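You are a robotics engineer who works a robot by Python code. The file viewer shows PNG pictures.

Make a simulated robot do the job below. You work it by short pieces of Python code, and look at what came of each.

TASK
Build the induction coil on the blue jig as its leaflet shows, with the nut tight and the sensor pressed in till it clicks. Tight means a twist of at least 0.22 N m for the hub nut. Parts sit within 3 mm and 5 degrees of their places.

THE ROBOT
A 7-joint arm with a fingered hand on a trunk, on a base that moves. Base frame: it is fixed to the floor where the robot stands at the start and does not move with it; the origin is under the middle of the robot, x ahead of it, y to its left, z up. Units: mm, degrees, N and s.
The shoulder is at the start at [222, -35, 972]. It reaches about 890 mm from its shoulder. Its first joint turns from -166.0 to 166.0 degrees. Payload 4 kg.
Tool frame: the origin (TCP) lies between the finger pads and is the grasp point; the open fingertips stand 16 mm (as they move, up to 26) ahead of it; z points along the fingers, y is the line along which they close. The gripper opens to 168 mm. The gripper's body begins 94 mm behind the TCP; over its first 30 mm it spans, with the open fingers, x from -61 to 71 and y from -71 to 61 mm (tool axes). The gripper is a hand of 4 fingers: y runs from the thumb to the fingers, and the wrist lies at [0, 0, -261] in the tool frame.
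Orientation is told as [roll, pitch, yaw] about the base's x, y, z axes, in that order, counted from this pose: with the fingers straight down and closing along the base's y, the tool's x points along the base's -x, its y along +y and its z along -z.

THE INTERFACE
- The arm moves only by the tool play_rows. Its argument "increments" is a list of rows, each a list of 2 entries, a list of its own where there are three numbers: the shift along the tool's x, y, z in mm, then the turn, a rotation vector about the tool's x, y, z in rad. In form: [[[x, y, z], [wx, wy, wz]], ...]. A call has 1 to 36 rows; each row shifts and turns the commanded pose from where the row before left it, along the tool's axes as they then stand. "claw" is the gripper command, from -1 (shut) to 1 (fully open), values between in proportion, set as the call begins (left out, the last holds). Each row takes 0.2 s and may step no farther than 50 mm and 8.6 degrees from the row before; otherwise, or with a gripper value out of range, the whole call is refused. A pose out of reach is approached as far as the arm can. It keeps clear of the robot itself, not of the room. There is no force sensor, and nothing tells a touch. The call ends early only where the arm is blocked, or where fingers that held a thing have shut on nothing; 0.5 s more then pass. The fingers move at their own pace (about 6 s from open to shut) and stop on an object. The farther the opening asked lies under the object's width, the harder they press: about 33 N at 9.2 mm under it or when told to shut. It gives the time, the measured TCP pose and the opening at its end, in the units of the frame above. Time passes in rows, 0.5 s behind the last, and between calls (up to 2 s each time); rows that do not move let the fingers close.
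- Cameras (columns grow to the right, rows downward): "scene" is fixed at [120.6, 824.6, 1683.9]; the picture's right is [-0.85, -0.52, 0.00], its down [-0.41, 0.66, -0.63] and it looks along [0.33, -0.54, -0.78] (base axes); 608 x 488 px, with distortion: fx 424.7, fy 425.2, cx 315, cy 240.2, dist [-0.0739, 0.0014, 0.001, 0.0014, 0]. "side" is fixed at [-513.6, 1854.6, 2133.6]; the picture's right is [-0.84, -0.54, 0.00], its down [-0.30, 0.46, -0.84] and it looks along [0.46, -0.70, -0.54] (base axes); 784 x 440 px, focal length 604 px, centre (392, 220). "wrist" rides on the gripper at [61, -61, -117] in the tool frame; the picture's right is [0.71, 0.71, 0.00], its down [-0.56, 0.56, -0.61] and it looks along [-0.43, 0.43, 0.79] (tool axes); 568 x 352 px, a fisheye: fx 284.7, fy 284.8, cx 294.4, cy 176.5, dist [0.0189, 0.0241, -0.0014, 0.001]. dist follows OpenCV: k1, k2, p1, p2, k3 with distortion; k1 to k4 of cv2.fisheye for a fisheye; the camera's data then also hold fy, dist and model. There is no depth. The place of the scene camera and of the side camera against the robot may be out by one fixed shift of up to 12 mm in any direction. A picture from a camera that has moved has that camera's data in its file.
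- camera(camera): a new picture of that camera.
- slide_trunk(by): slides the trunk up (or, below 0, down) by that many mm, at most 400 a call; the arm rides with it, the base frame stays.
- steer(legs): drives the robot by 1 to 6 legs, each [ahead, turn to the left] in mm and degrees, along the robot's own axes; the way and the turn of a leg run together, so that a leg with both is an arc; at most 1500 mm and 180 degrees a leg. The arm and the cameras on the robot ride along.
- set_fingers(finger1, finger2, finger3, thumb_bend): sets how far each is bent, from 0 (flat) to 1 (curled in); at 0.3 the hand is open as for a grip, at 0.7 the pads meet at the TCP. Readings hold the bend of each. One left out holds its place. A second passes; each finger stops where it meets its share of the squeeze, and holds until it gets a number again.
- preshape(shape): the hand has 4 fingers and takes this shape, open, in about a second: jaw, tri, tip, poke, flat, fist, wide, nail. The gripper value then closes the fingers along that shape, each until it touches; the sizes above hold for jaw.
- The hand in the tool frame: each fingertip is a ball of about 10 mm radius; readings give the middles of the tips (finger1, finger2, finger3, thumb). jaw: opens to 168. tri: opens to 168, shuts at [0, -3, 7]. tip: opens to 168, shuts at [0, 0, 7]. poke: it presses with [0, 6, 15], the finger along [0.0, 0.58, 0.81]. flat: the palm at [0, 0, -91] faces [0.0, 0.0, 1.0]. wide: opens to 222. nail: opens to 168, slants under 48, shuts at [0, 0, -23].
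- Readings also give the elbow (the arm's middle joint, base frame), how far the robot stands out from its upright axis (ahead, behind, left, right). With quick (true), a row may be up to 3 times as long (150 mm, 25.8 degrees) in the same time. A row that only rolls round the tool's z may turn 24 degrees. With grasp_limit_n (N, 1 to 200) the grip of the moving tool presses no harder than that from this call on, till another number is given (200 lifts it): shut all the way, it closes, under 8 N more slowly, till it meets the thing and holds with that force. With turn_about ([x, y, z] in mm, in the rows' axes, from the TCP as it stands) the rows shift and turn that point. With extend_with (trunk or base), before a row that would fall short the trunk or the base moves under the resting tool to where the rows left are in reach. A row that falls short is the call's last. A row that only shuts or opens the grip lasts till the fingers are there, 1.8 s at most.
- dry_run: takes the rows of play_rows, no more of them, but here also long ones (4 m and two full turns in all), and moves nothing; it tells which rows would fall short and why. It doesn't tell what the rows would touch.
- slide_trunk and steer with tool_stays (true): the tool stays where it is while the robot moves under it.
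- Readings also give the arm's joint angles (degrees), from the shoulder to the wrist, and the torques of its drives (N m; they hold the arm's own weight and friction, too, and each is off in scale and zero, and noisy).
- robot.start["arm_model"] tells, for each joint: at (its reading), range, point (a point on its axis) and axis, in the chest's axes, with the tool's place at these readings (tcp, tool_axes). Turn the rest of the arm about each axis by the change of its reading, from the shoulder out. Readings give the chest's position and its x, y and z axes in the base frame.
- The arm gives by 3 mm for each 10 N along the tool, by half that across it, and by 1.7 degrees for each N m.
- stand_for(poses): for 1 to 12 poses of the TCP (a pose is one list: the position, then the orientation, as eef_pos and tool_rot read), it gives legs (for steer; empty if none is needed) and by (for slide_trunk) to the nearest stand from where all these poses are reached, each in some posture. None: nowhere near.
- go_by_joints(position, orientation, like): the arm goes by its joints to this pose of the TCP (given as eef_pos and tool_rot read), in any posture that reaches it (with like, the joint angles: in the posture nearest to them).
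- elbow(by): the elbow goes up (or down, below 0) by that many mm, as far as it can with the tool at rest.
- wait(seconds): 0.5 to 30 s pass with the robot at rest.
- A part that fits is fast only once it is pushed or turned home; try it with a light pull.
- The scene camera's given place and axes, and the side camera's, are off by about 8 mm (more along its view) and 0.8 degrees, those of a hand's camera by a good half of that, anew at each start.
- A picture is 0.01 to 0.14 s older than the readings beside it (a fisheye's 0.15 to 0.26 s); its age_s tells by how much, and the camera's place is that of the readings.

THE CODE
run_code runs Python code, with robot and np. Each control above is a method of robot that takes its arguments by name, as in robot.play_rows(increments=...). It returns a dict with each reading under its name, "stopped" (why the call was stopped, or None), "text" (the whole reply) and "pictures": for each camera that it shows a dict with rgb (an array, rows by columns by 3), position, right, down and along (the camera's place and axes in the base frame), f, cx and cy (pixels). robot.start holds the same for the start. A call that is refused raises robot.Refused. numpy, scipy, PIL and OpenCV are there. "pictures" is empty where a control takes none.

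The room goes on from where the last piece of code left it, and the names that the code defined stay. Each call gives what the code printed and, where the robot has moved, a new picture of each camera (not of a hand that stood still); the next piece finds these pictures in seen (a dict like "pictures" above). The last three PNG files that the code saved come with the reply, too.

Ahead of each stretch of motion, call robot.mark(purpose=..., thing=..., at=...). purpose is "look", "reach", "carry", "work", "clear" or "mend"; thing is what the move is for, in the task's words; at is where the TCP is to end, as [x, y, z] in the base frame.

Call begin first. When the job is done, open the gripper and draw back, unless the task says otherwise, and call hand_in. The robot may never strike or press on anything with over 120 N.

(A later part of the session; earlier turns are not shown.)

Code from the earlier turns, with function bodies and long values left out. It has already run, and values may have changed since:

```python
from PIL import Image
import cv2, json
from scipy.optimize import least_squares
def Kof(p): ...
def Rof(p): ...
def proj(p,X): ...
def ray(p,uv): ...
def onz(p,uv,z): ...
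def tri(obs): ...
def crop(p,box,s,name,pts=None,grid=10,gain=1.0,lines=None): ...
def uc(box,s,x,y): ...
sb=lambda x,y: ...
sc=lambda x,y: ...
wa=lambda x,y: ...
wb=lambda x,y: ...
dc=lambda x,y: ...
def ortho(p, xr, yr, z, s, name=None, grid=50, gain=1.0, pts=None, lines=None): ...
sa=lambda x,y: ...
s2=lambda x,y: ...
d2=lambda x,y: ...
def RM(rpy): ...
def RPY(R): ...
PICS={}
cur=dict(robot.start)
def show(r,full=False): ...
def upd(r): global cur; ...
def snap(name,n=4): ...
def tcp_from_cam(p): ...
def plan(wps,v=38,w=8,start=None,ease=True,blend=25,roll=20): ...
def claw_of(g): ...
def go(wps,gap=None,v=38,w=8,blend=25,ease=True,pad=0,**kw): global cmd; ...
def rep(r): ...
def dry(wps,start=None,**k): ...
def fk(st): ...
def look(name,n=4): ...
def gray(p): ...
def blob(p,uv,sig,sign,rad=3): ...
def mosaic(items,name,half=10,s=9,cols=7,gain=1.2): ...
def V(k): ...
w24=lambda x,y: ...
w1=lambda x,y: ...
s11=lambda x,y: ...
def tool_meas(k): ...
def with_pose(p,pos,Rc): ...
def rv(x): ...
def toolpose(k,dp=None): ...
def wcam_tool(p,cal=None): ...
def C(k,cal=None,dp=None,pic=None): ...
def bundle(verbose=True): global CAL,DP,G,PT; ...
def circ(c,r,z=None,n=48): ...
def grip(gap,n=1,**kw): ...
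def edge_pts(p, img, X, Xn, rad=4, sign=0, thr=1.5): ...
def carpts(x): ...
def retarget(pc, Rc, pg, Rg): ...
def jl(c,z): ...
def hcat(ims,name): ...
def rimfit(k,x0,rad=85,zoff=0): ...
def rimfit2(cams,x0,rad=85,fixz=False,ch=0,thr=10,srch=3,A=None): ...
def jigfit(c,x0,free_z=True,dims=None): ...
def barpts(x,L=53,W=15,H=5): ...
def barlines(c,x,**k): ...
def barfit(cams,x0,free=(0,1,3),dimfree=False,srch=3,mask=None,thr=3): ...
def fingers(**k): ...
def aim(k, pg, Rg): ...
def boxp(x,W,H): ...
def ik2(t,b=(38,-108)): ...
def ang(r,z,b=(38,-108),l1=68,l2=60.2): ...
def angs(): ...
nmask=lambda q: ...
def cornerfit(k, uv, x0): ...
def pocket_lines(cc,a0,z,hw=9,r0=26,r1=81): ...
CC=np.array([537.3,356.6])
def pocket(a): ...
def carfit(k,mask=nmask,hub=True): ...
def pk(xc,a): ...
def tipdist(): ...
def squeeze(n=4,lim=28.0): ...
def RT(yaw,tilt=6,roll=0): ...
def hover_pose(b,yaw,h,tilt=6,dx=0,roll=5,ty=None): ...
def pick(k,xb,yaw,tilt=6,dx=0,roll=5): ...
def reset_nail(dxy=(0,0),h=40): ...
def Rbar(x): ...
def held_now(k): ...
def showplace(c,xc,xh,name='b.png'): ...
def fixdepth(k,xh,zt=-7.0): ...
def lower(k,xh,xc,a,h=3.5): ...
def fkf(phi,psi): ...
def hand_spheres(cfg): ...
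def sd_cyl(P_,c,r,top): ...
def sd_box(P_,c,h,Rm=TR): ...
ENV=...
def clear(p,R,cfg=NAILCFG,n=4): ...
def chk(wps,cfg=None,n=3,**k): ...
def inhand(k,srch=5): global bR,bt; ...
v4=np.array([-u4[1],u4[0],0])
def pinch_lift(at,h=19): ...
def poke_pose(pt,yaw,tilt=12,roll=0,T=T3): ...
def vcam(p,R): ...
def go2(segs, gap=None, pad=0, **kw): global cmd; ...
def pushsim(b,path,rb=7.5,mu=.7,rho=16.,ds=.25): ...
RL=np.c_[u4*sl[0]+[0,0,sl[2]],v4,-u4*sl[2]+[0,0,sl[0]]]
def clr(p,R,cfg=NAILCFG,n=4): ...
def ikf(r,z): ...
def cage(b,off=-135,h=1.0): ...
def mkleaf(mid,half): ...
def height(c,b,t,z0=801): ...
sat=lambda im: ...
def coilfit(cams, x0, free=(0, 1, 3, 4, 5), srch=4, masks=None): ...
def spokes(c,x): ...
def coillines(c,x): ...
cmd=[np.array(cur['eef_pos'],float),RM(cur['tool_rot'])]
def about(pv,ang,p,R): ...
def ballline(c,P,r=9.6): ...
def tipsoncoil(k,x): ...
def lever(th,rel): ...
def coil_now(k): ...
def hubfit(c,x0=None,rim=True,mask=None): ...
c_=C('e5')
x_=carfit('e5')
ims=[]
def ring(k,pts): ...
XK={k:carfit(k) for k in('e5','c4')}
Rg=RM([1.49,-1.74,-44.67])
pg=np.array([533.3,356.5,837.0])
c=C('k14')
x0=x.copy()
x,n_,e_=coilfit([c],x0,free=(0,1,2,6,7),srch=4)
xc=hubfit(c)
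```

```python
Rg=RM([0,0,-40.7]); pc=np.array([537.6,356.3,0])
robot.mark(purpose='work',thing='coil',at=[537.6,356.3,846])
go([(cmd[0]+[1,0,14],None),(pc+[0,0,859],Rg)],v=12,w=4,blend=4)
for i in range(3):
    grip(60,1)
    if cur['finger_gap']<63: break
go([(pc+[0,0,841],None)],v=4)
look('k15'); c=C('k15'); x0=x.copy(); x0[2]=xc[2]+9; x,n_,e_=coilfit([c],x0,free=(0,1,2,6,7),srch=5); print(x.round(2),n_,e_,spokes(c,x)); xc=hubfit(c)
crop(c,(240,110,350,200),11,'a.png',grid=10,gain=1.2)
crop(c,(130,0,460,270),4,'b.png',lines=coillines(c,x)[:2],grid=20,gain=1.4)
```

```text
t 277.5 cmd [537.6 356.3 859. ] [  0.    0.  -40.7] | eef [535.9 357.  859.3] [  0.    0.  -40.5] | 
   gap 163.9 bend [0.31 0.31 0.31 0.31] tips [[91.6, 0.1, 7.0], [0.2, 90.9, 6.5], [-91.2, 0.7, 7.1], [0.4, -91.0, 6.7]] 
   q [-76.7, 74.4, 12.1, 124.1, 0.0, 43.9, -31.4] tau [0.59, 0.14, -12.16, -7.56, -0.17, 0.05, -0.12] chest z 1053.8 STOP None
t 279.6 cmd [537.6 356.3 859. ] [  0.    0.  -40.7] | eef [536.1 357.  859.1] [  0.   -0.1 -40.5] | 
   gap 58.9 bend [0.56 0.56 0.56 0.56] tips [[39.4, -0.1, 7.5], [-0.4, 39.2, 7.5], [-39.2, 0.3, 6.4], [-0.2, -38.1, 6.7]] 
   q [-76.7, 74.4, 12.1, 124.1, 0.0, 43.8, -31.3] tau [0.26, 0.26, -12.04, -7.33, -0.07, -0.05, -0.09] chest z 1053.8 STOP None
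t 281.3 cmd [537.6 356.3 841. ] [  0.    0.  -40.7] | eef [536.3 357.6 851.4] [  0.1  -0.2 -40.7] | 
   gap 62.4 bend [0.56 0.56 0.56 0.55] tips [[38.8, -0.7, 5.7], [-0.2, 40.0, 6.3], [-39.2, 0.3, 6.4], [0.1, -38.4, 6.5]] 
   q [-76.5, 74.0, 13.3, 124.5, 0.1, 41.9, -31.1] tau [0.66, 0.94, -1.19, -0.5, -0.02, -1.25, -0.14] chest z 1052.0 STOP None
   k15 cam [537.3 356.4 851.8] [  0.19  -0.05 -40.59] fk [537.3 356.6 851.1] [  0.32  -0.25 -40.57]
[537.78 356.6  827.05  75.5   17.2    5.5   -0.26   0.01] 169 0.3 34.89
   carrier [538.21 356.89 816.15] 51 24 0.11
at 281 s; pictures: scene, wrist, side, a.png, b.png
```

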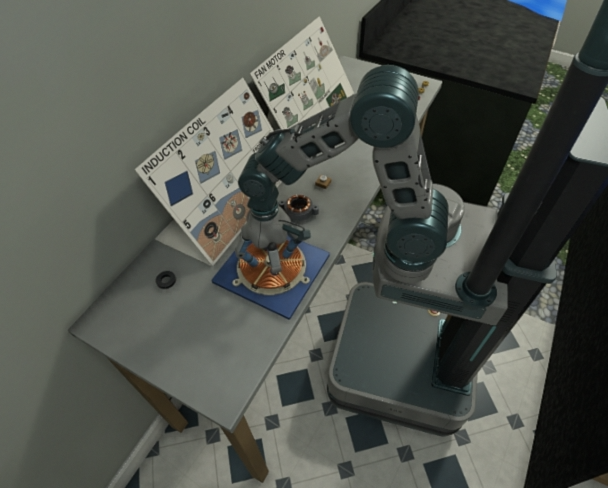

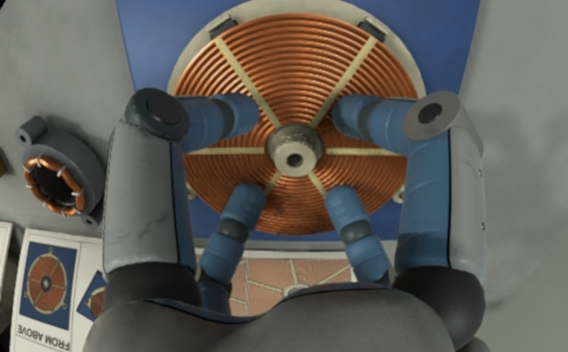

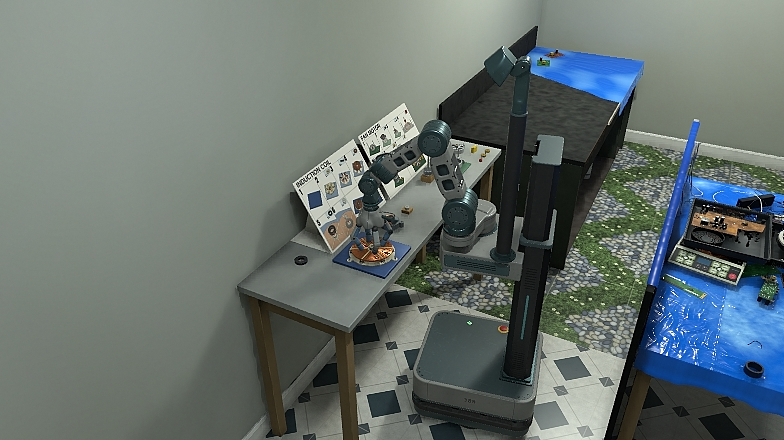

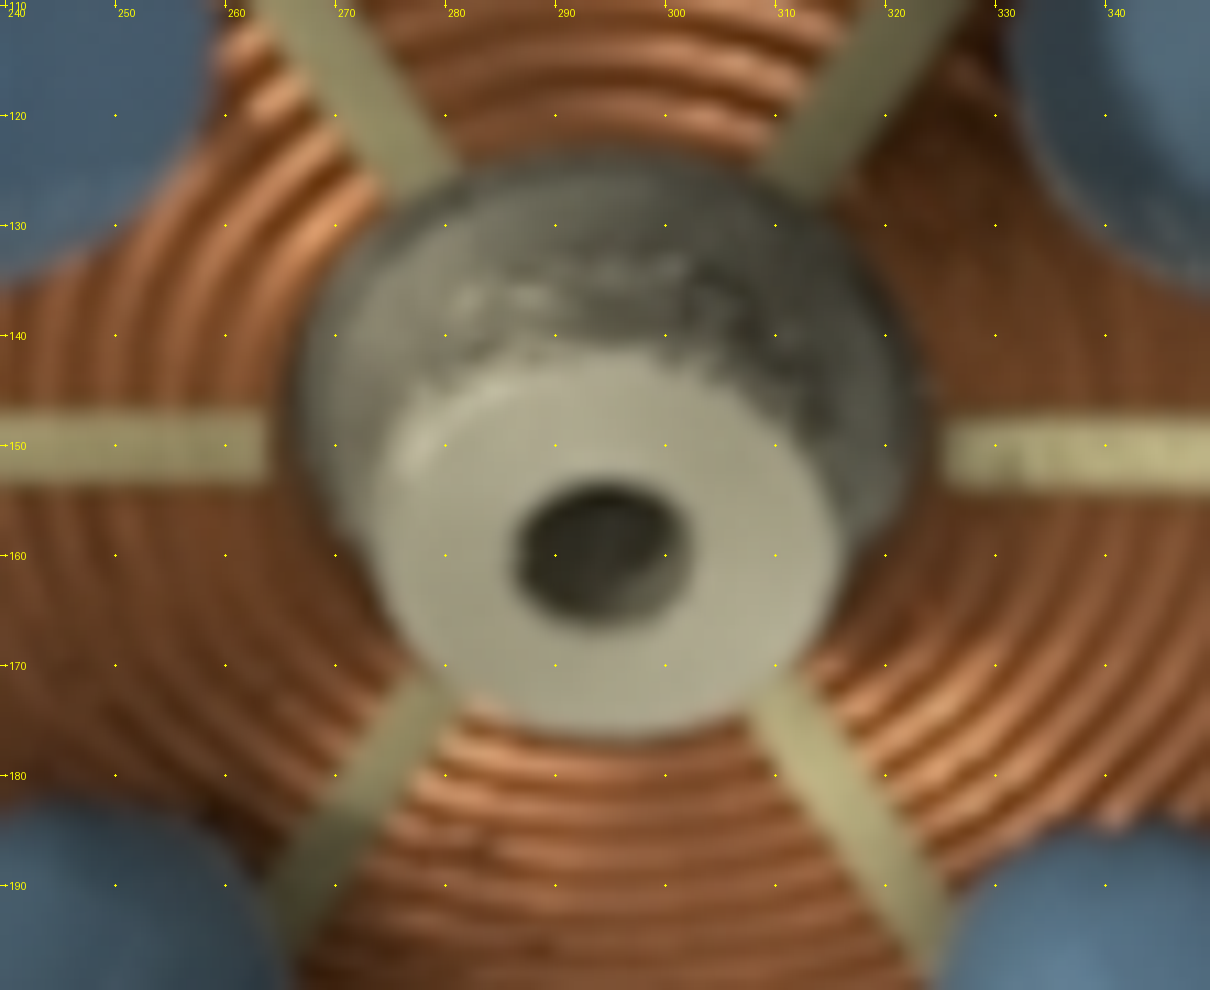

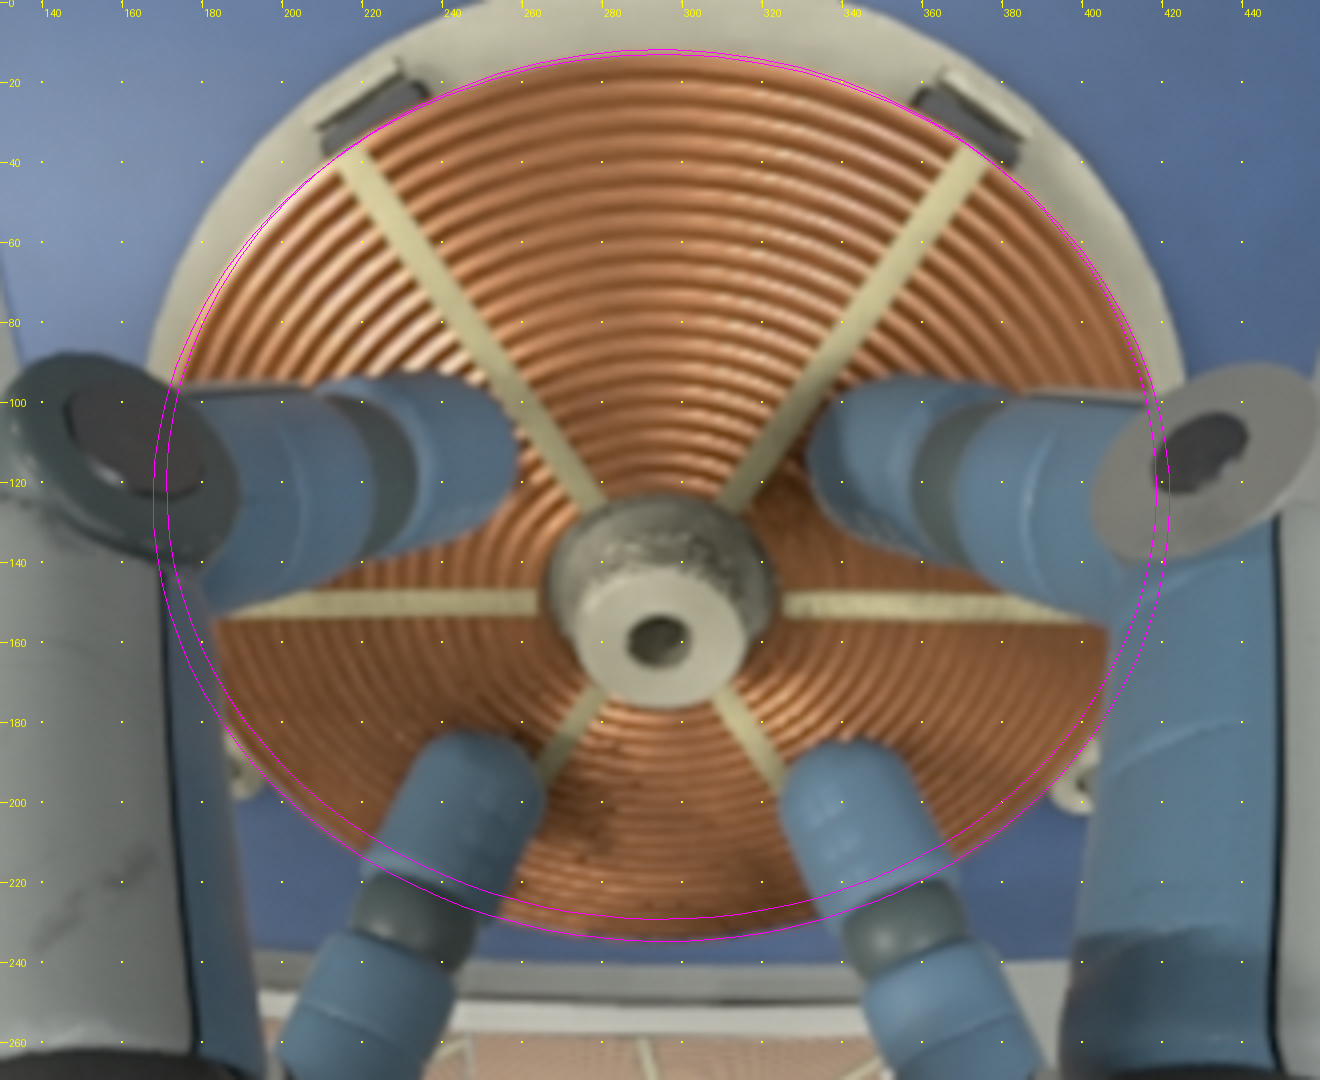

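```python
hcat([crop(V('e5'),(35,180,105,255),8,None,grid=0,gain=1.1),crop(V('a6'),(0,80,45,140),10,None,grid=0,gain=1.1),crop(V('a5'),(15,248,75,305),9,None,grid=0,gain=1.1)],'a.png')
out=[]
for k in PICS:
    try:
        c_=C(k); q=proj(c_,np.r_[CC,828]); d=c_['position']-np.r_[CC,828]
        if 15<q[0]<553 and 15<q[1]<335 and (np.r_[CC,828]-c_['position'])@c_['along']>0: out.append((round(float(np.degrees(np.arctan2(np.hypot(*d[:2]),d[2])))),round(float(np.linalg.norm(d))),k,q.round().tolist()))
    except Exception as e: pass
print(sorted(out,reverse=True)[:30])
```

```text
[(83, 691, 'e2', [517.0, 320.0]), (82, 709, 'e1', [510.0, 314.0]), (82, 700, 'e3', [493.0, 324.0]), (58, 675, 'p0', [386.0, 265.0]), (51, 343, 'p3', [55.0, 113.0]), (45, 504, 'p1', [393.0, 196.0]), (38, 158, 'k14', [295.0, 165.0]), (37, 162, 'k11', [295.0, 160.0]), (37, 159, 'k12', [295.0, 163.0]), (36, 159, 'k13', [294.0, 163.0]), (34, 177, 'k10', [298.0, 144.0]), (32, 168, 'k15', [295.0, 145.0]), (32, 163, 'p8', [297.0, 150.0]), (31, 241, 'p9', [300.0, 140.0]), (31, 241, 'p10', [300.0, 141.0]), (31, 168, 'p7', [297.0, 144.0]), (29, 181, 'p6', [297.0, 129.0]), (29, 124, 'd12', [368.0, 99.0]), (28, 135, 'd11', [361.0, 99.0]), (28, 125, 'e5', [364.0, 99.0]), (28, 125, 'c4', [367.0, 95.0]), (28, 124, 'a10', [367.0, 97.0]), (27, 133, 'g7', [365.0, 93.0]), (27, 127, 'g9', [366.0, 91.0]), (26, 213, 'c5', [325.0, 110.0]), (26, 133, 'c3', [360.0, 91.0]), (26, 133, 'a9', [361.0, 89.0]), (26, 126, 'g8', [366.0, 88.0]), (26, 124, 'n11', [373.0, 99.0]), (26, 123, 'n12', [372.0, 98.0])]
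at 281 s; pictures: a.png
```

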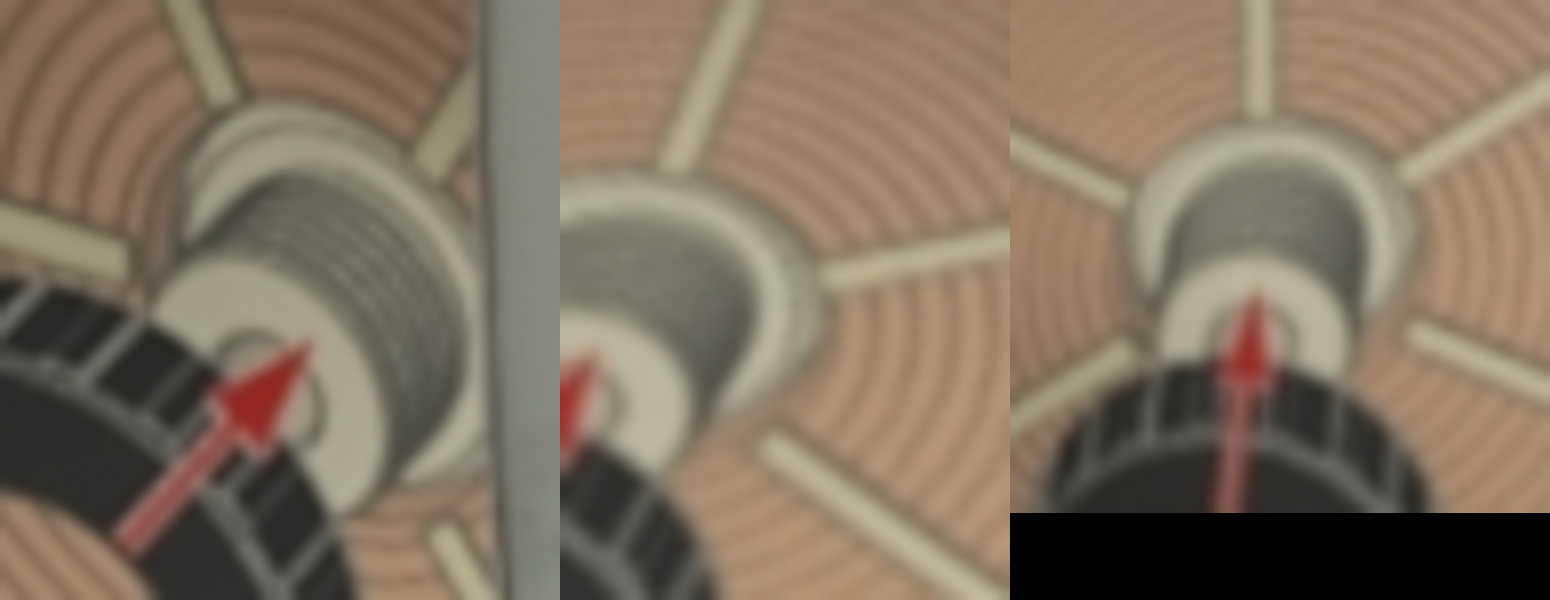

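```python
def leafview(k,sr,tr,s=12):
    c_=C(k); O=np.array([666.5,429,801.])
    ss=np.arange(sr[0],sr[1],1/s); tt=np.arange(tr[1],tr[0],-1/s); T_,S_=np.meshgrid(tt,ss,indexing='ij')
    P_=O-S_[...,None]*v4+T_[...,None]*RL[:,0]; uv=proj(c_,P_).astype(np.float32)
    return Image.fromarray(cv2.remap(np.asarray(c_['rgb']).astype(np.uint8),uv[...,0],uv[...,1],cv2.INTER_CUBIC))
ims=[leafview(k,(15,90),(5,85),9) for k in ('e4','a5')]
hcat(ims,'a.png')
ims=[leafview(k,(15,90),(5,85),9) for k in ('e5','a1')]
hcat(ims,'b.png')
hcat([crop(C(k),(255,105,340,190),7,None,grid=10,gain=1.0) for k in('p8','p7')],'c.png')
```

```text
at 281 s; pictures: a.png, b.png, c.png
```

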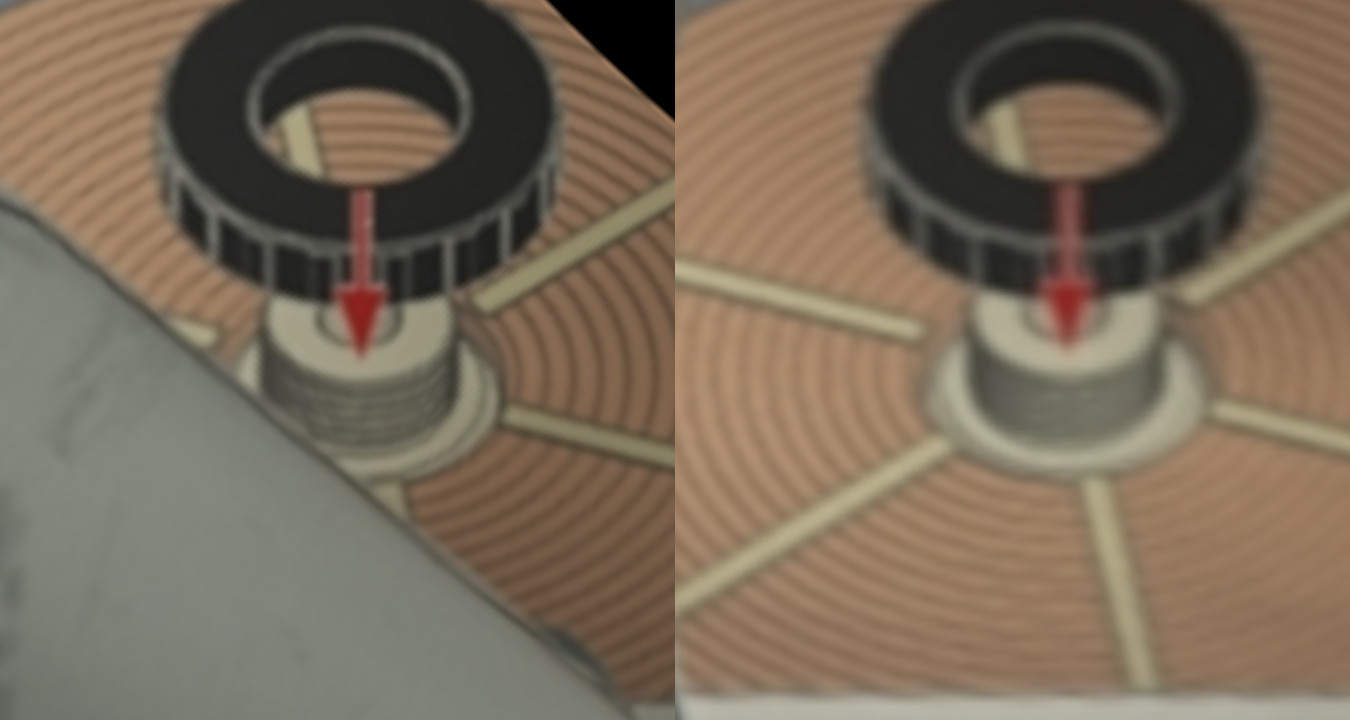

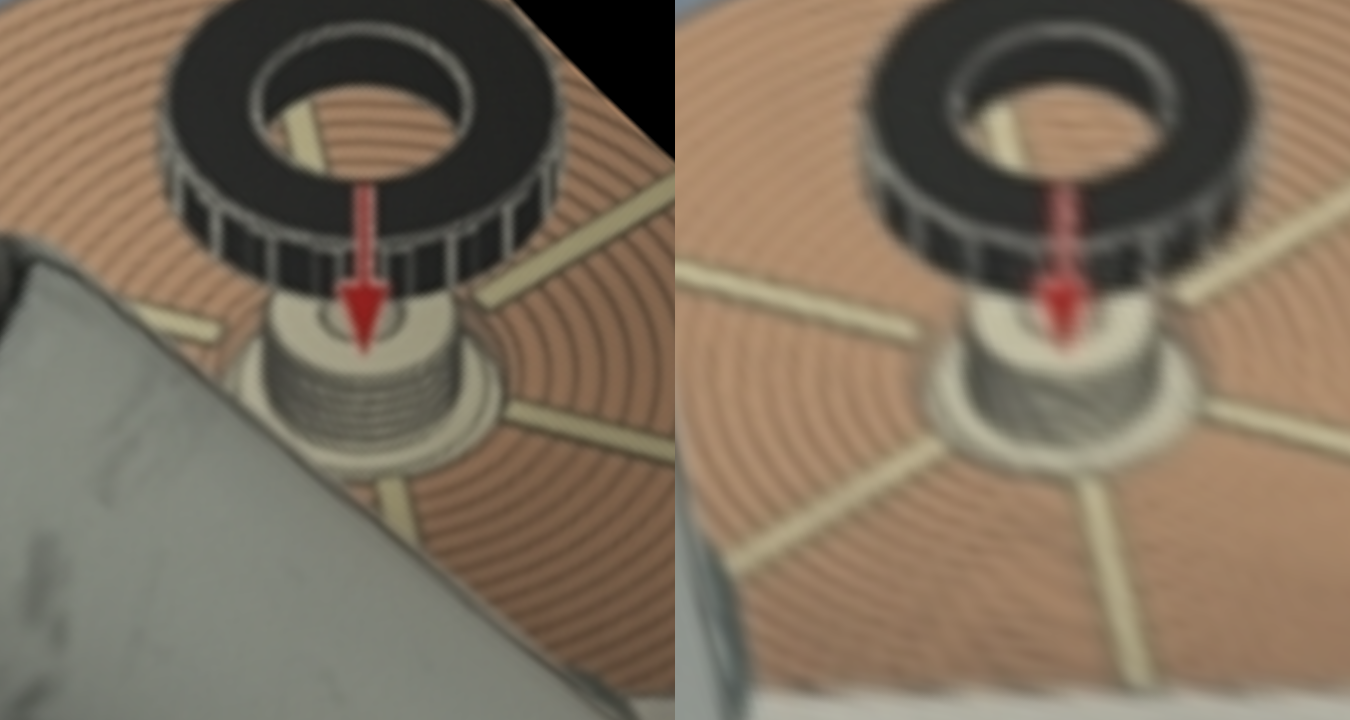

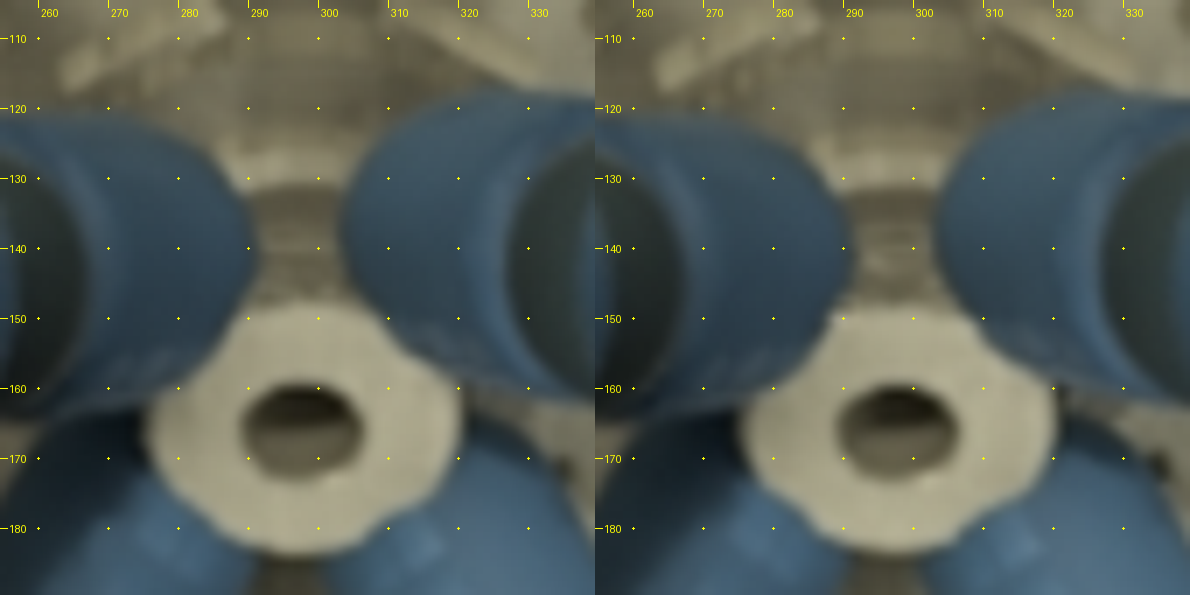

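```python
N0=np.array([740,524,811.])
good=[]
for k in PICS:
    try:
        c=C(k); uv=proj(c,N0[None])[0]; d=np.linalg.norm(np.array(c['position'])-N0)
        al=np.dot((N0-np.array(c['position']))/d,c['along'])
        if al>0.3 and 10<uv[0]<558 and 10<uv[1]<342: good.append((k,uv.round(0).tolist(),round(d)))
    except Exception as e: pass
print(good)
```

```text
[('p0', [356.0, 309.0], 898), ('p1', [326.0, 269.0], 677), ('p2', [356.0, 243.0], 465), ('p3', [234.0, 239.0], 380), ('p4', [221.0, 304.0], 335), ('p5', [221.0, 304.0], 335), ('p6', [210.0, 289.0], 386), ('p7', [210.0, 304.0], 379), ('p8', [209.0, 308.0], 377), ('p9', [197.0, 265.0], 434), ('p10', [197.0, 265.0], 433), ('n13', [555.0, 123.0], 380), ('c1', [539.0, 265.0], 543), ('c2', [543.0, 261.0], 545), ('c3', [397.0, 304.0], 345), ('c4', [411.0, 306.0], 342), ('c5', [382.0, 270.0], 412), ('e4', [153.0, 308.0], 305), ('e5', [154.0, 316.0], 302), ('a1', [247.0, 204.0], 240), ('a2', [241.0, 203.0], 180), ('a3', [244.0, 247.0], 201), ('a4', [250.0, 235.0], 193), ('a5', [246.0, 299.0], 248), ('a6', [191.0, 209.0], 243), ('a7', [210.0, 235.0], 184), ('a8', [207.0, 240.0], 183), ('a11', [37.0, 146.0], 353), ('k10', [428.0, 277.0], 382), ('k11', [430.0, 290.0], 373), ('k12', [431.0, 294.0], 371), ('k13', [432.0, 297.0], 369), ('k14', [431.0, 293.0], 372), ('k15', [416.0, 291.0], 375)]
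at 281 s; pictures: none, as the robot has not moved
```

```python
ims=[]
for k in ['a2','a4','a7','a1']:
    c=C(k); uv=proj(c,N0[None])[0]; b=(int(uv[0]-55),int(uv[1]-50),int(uv[0]+55),int(uv[1]+55))
    ims.append(crop(c,b,6,None,gain=1.8))
hcat(ims[:2],'n_a.png'); hcat(ims[2:],'n_b.png')
for k in ['a1','a2','a6','a7','k14']:
    print(k,C(k)['position'])
leafview('a6',(0,215),(0,150),6).save('lf.png')
```

```text
a1 [ 602.41825835  529.61721379 1007.73234223]
a2 [637.42498841 532.84116542 958.52628983]
a6 [574.34480073 502.59712112 986.87126025]
a7 [614.83937005 460.70912612 929.84704004]
k14 [439.77898615 356.3120675  952.896646  ]
at 281 s; pictures: n_a.png, n_b.png, lf.png
```

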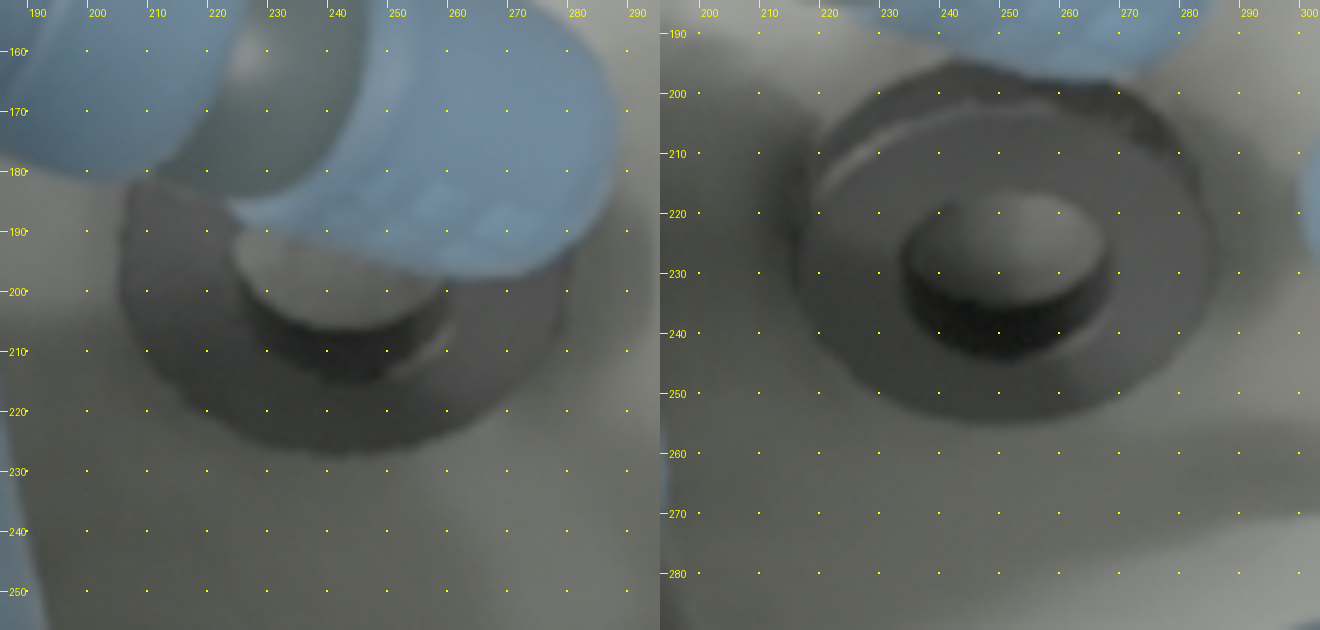

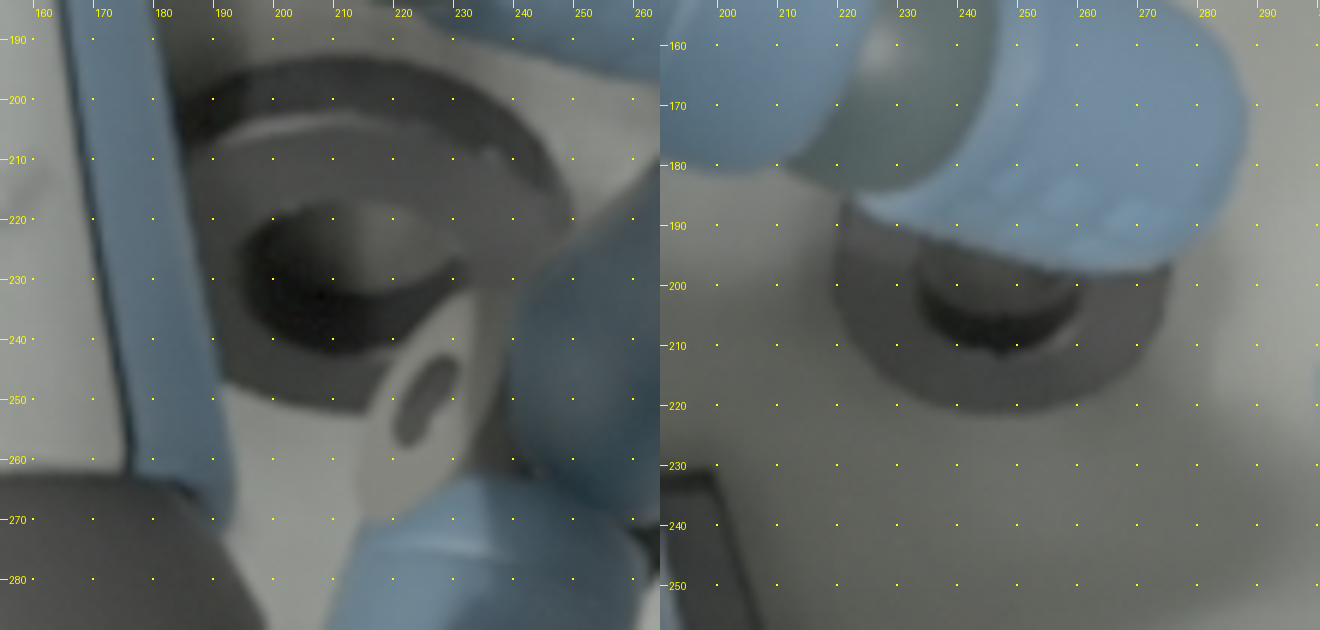

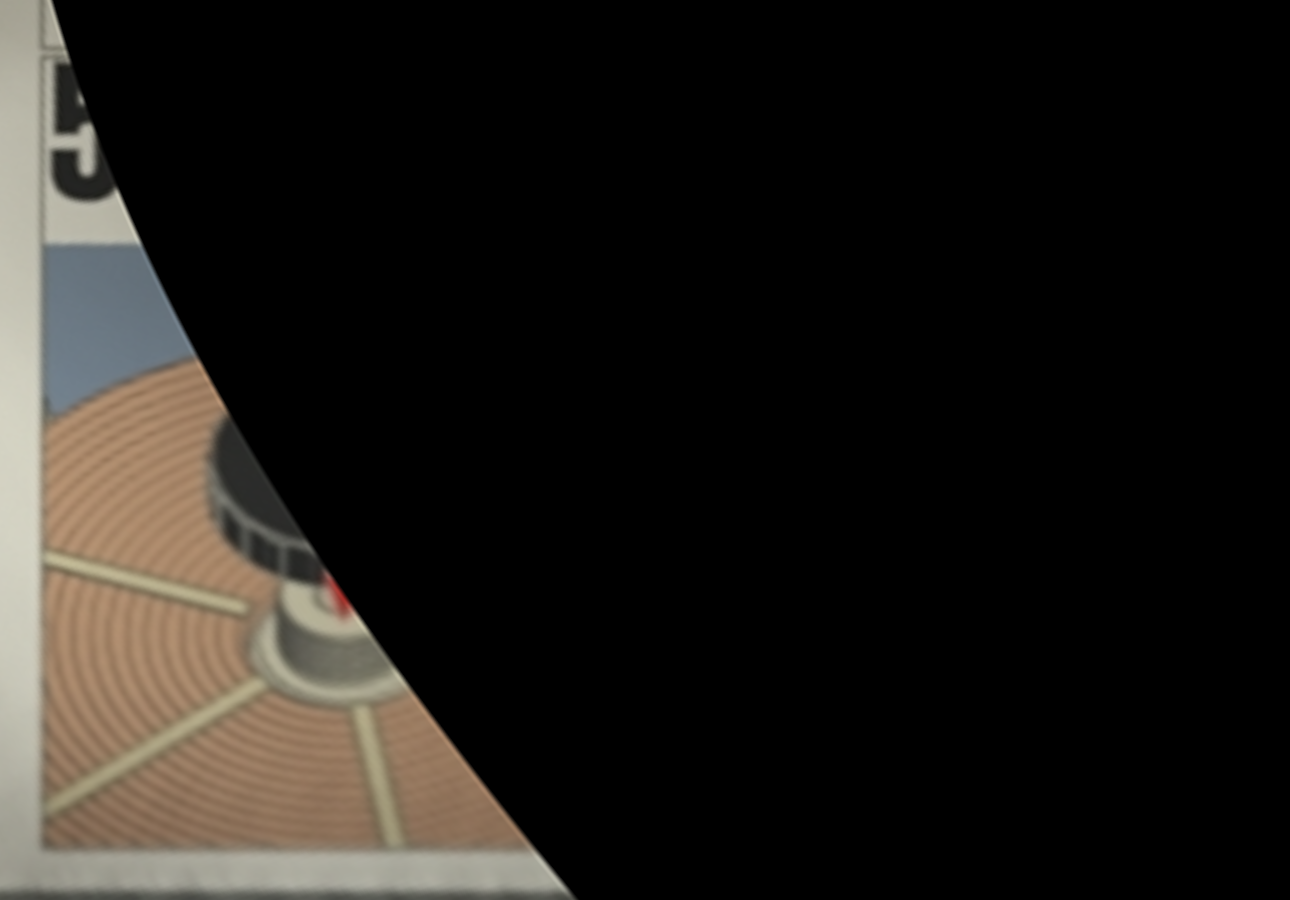

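```python
def nutcurves(x,c):
    cx,cy,z0,h,R,r=x
    a0=np.arctan2(c['position'][1]-cy,c['position'][0]-cx)
    f=lambda rad,z,A:(np.c_[cx+rad*np.cos(A),cy+rad*np.sin(A),z+0*A],np.c_[cx+rad*np.cos(A+.01),cy+rad*np.sin(A+.01),z+0*A])
    d=np.radians
    L=[f(R,z0+h,a0+d(np.arange(100,260,3.))),f(R,z0,a0+d(np.arange(-75,75,3.))),f(r,z0+h,a0+d(np.arange(0,360,6.))),f(r,z0,a0+d(np.arange(130,230,5.)))]
    return np.vstack([l[0] for l in L]),np.vstack([l[1] for l in L])
def nutfit(cams,x0,fix=None,srch=3):
    x=np.array(x0,float)
    for it in range(4):
        E=[edge_pts(c,np.asarray(c['rgb'],float).mean(2),*nutcurves(x,c),rad=srch,thr=1.5) for c in cams]
        s=least_squares(lambda x:np.concatenate([((proj(c,nutcurves(x,c)[0])-e)*n).sum(1)[ok] for c,(e,n,ok) in zip(cams,E)]+[[(x[i]-x0[i])*100 for i in (fix or [])]]),x,loss='cauchy',f_scale=.3); x=s.x
    return x.round(2),sum(e[2].sum() for e in E),np.median(np.abs(s.fun)).round(2)
for k in ['a2','a3','a4','a5','a7','a8','a6']:
    print(k,nutfit([C(k)],[740,524,801,8,23.5,11.5],fix=[2]))
xx=nutfit([C(k) for k in ['a2','a3','a4','a5','a7','a8']],[740,524,801,8,23.5,11.5]); print(xx)
ims=[]
for k in ['a4','a7']:
    c=C(k); uv=proj(c,N0[None])[0]; b=(int(uv[0]-55),int(uv[1]-50),int(uv[0]+55),int(uv[1]+55))
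    ims.append(crop(c,b,6,None,gain=1.8,pts=proj(c,nutcurves(xx[0],c)[0]),grid=0))
hcat(ims,'n_a.png')
```

```text
a2 (array([738.45, 524.77, 801.  ,   8.69,  23.07,  11.54]), np.int64(146), np.float64(0.37))
a3 (array([741.85, 523.94, 801.  ,   5.34,  25.1 ,   8.48]), np.int64(114), np.float64(0.41))
a4 (array([736.97, 524.74, 801.  ,   8.87,  23.62,  12.07]), np.int64(176), np.float64(0.19))
a5 (array([746.15, 524.67, 801.  ,   0.03,  25.1 ,  12.69]), np.int64(178), np.float64(0.19))
a7 (array([736.21, 523.83, 801.  ,   9.2 ,  23.41,  12.24]), np.int64(157), np.float64(0.26))
a8 (array([737.24, 524.91, 801.  ,   9.09,  23.69,  12.05]), np.int64(145), np.float64(0.21))
a6 (array([737.2 , 525.08, 801.  ,   8.54,  23.7 ,  12.02]), np.int64(144), np.float64(0.2))
(array([740.49, 524.94, 796.72,   8.78,  24.37,  12.39]), np.int64(905), np.float64(0.55))
at 281 s; pictures: n_a.png
```

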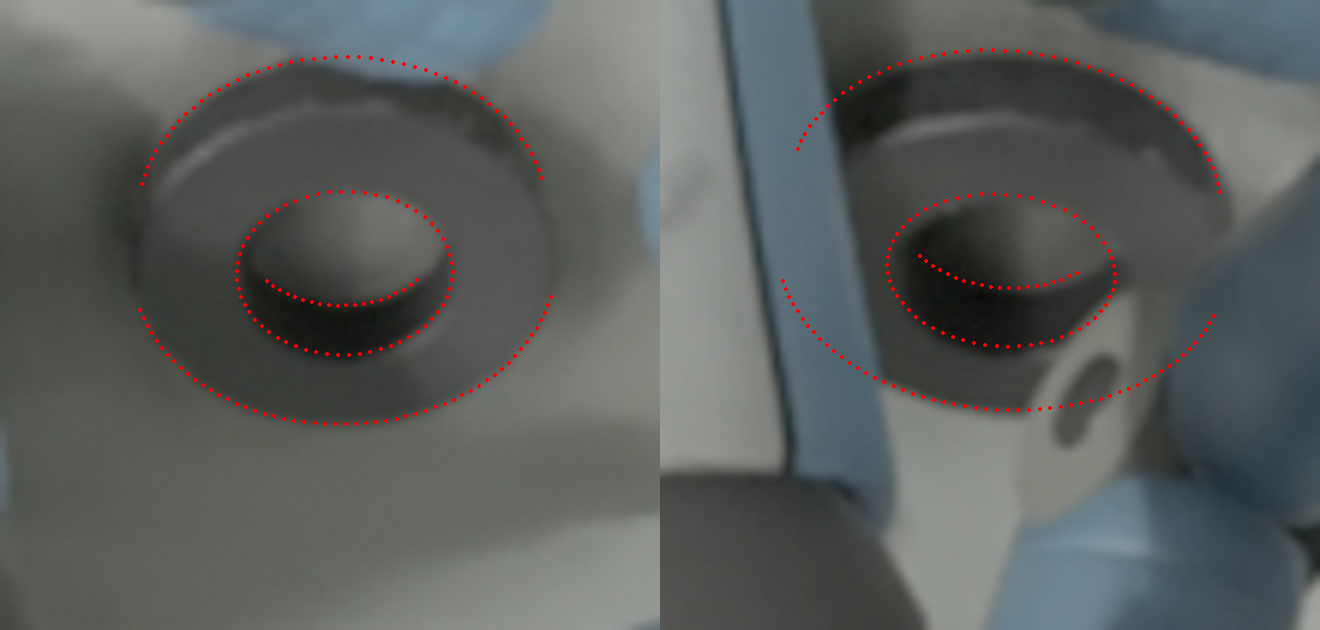

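```python
o=look('m0')
c=C('m0'); crop(c,(0,0,568,352),2.3,'w.png',grid=0,gain=1.3)
NX=np.array([737.1,524.7,801,9,23.6,12.1])
s_=C('S',pic='m0'); uv=proj(s_,N0[None])[0]; b=(int(uv[0]-30),int(uv[1]-30),int(uv[0]+30),int(uv[1]+30))
hcat([crop(s_,b,10,None,grid=0,gain=1.3,lines=[proj(s_,circ(NX,23.6,810))]),crop(C('S'),b,10,None,grid=0,gain=1.3,lines=[proj(s_,circ(NX,23.6,810))])],'n_b.png')
print(ikf(33.2,6.5),ikf(42,6.5)); rep(cur)
```

```text
m0 cam [537.3 356.4 851.8] [  0.19  -0.05 -40.59] fk [537.3 356.6 851.1] [  0.32  -0.25 -40.57]
(np.float64(22.5), np.float64(53.4)) (np.float64(27.0), np.float64(53.4))
t 281.3 cmd [537.6 356.3 841. ] [  0.    0.  -40.7] | eef [536.3 357.6 851.4] [  0.1  -0.2 -40.7] | 
   gap 62.4 bend [0.56 0.56 0.56 0.55] tips [[38.8, -0.7, 5.7], [-0.2, 40.0, 6.3], [-39.2, 0.3, 6.4], [0.1, -38.4, 6.5]] 
   q [-76.5, 74.0, 13.3, 124.5, 0.1, 41.9, -31.1] tau [0.66, 0.94, -1.19, -0.5, -0.02, -1.25, -0.14] chest z 1052.0 STOP None
at 281 s; pictures: w.png, n_b.png
```

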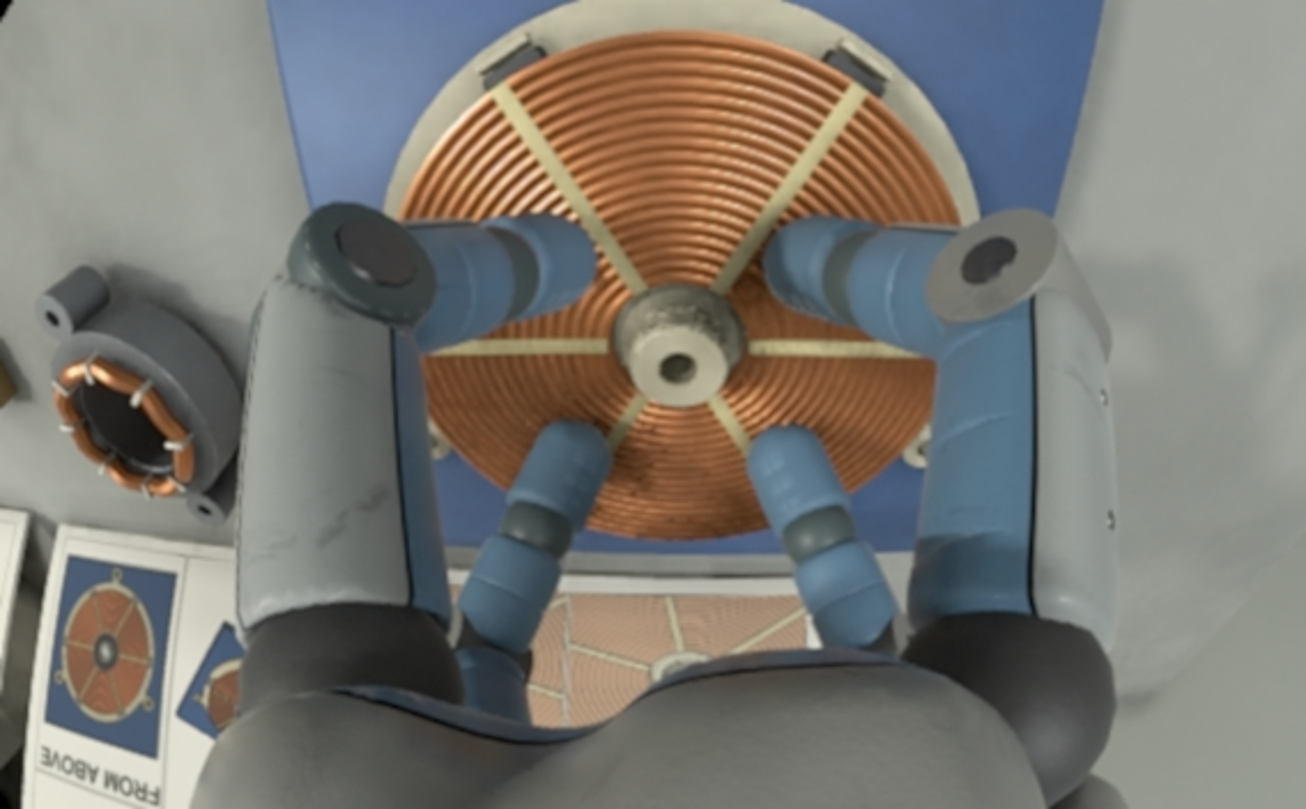

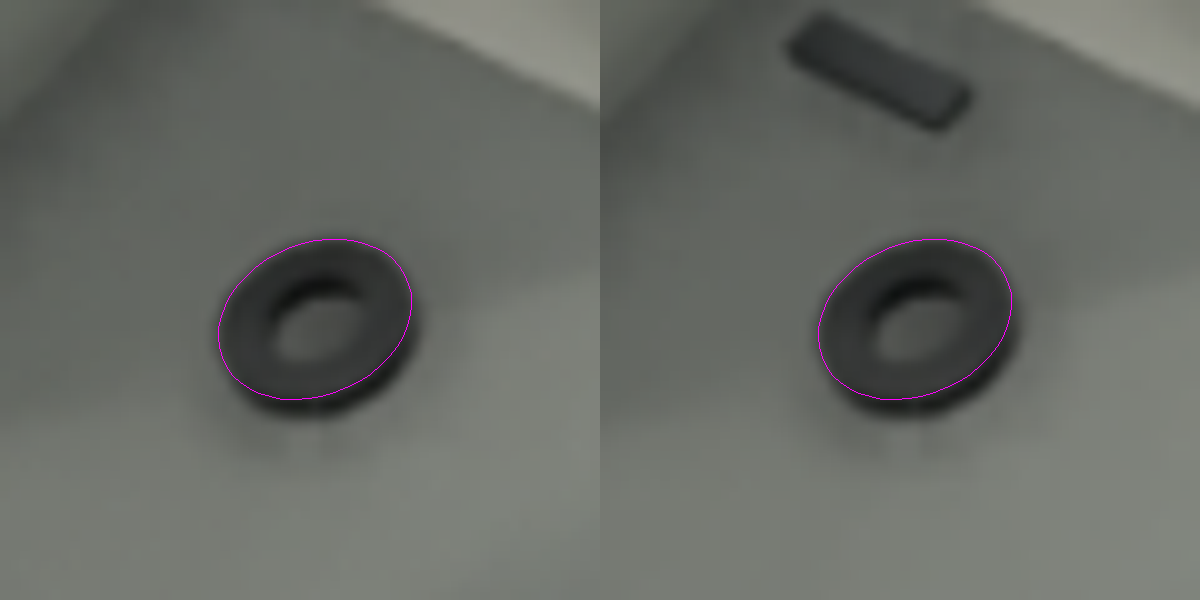

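```python
def cyl(c,r,z0,z1):
    def f(P):
        a=np.hypot(P[:,0]-c[0],P[:,1]-c[1])-r; b=np.maximum(P[:,2]-z1,z0-P[:,2])
        return np.where((a<0)&(b<0),np.maximum(a,b),np.hypot(np.maximum(a,0),np.maximum(b,0)))
    return f
ENV['coil']=cyl(CC,76,817,833.5); ENV['nut']=cyl(NX,23.6,801,810); ENV['hub']=cyl(CC,12,817,843.2)
cfg=[ikf(42,6.5)]*4
wps=[([537.6,356.3,885],None),([640,524,880],None),([737.1,524.7,860],None),([737.1,524.7,832],None)]
chk(wps,cfg,n=7); dry(wps)
print(clear(np.array([737.1,524.7,818]),cmd[1],cfg))
```

```text
11 [(11.6, 'coil', 'f1tip', 0), (14.5, 'nut', 'f3tip', 10), (22.2, 'hub', 'f1tip', 0), (29.2, 'leaf1', 'f4prox', 10), (32.1, 'bjig', 'f1tip', 0), (53.8, 'wall', 'f3prox', 9), (120.4, 'stator', 'f3dist', 0)]
11 every row is in reach
fingertips at the last pose, as now bent (base frame): [[707.0, 551.0, 826.0], [763.0, 555.0, 826.0], [766.0, 500.0, 826.0], [711.0, 496.0, 826.0]]
[(9.0, 'nut', 'f3tip'), (27.4, 'leaf1', 'f4prox'), (53.8, 'wall', 'f3prox'), (55.7, 'bjig', 'f4dist')]
at 281 s; pictures: scene, wrist, side
```

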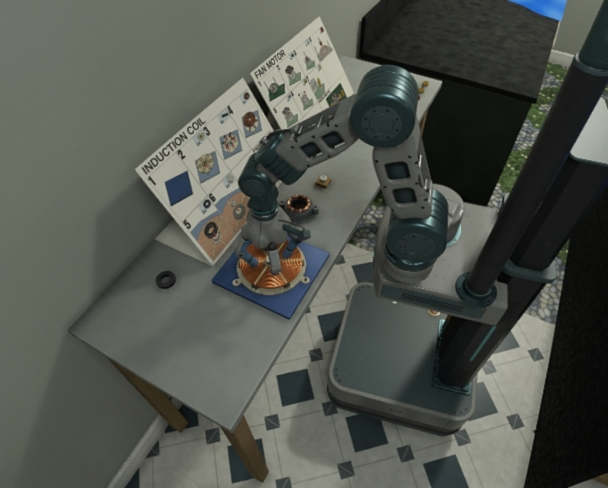

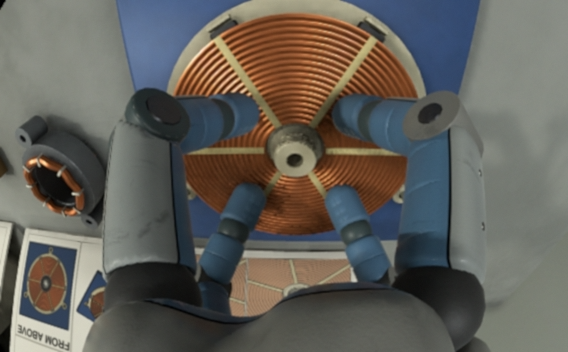

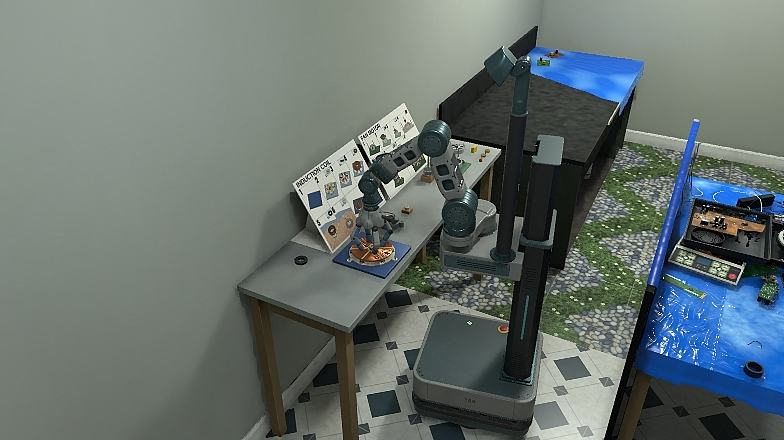

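```python
robot.mark(purpose='reach',thing='hub nut',at=[737,524.7,818])
go(wps,pad=1)
look('m1'); c=C('m1')
print(nutfit([c],NX,fix=[2])); xx=nutfit([c],NX,fix=[4]); print(xx); print(toolpose('m1')[0])
crop(c,(170,60,420,260),5,'w.png',grid=0,gain=1.5,pts=proj(c,nutcurves(xx[0],c)[0]))
```

```text
t 284.0 cmd [737.1 524.7 832. ] [  0.    0.  -40.7] | eef [737.5 525.6 832.2] [  0.    0.1 -40.6] | 
   gap 59.5 bend [0.56 0.56 0.56 0.56] tips [[38.8, -0.7, 5.7], [-0.5, 39.6, 7.4], [-38.4, -0.1, 7.2], [0.8, -39.4, 7.7]] 
   q [-51.0, 33.6, 54.4, 59.4, -0.1, 66.2, -16.1] tau [-0.63, 0.59, -23.27, -8.64, -0.18, -0.12, -0.08] chest z 1052.4 STOP None
   m1 cam [737.1 525.6 831.5] [ -0.05   0.03 -40.62] fk [736.8 525.6 832.4] [  0.01   0.04 -40.52]
(array([738.52, 524.03, 801.  ,   8.63,  23.86,  12.2 ]), np.int64(179), np.float64(0.11))
(array([737.56, 523.98, 802.62,   8.54,  23.6 ,  12.07]), np.int64(179), np.float64(0.11))
[737.03576998 525.57226329 832.13727178]
at 284 s; pictures: scene, wrist, side, w.png
```

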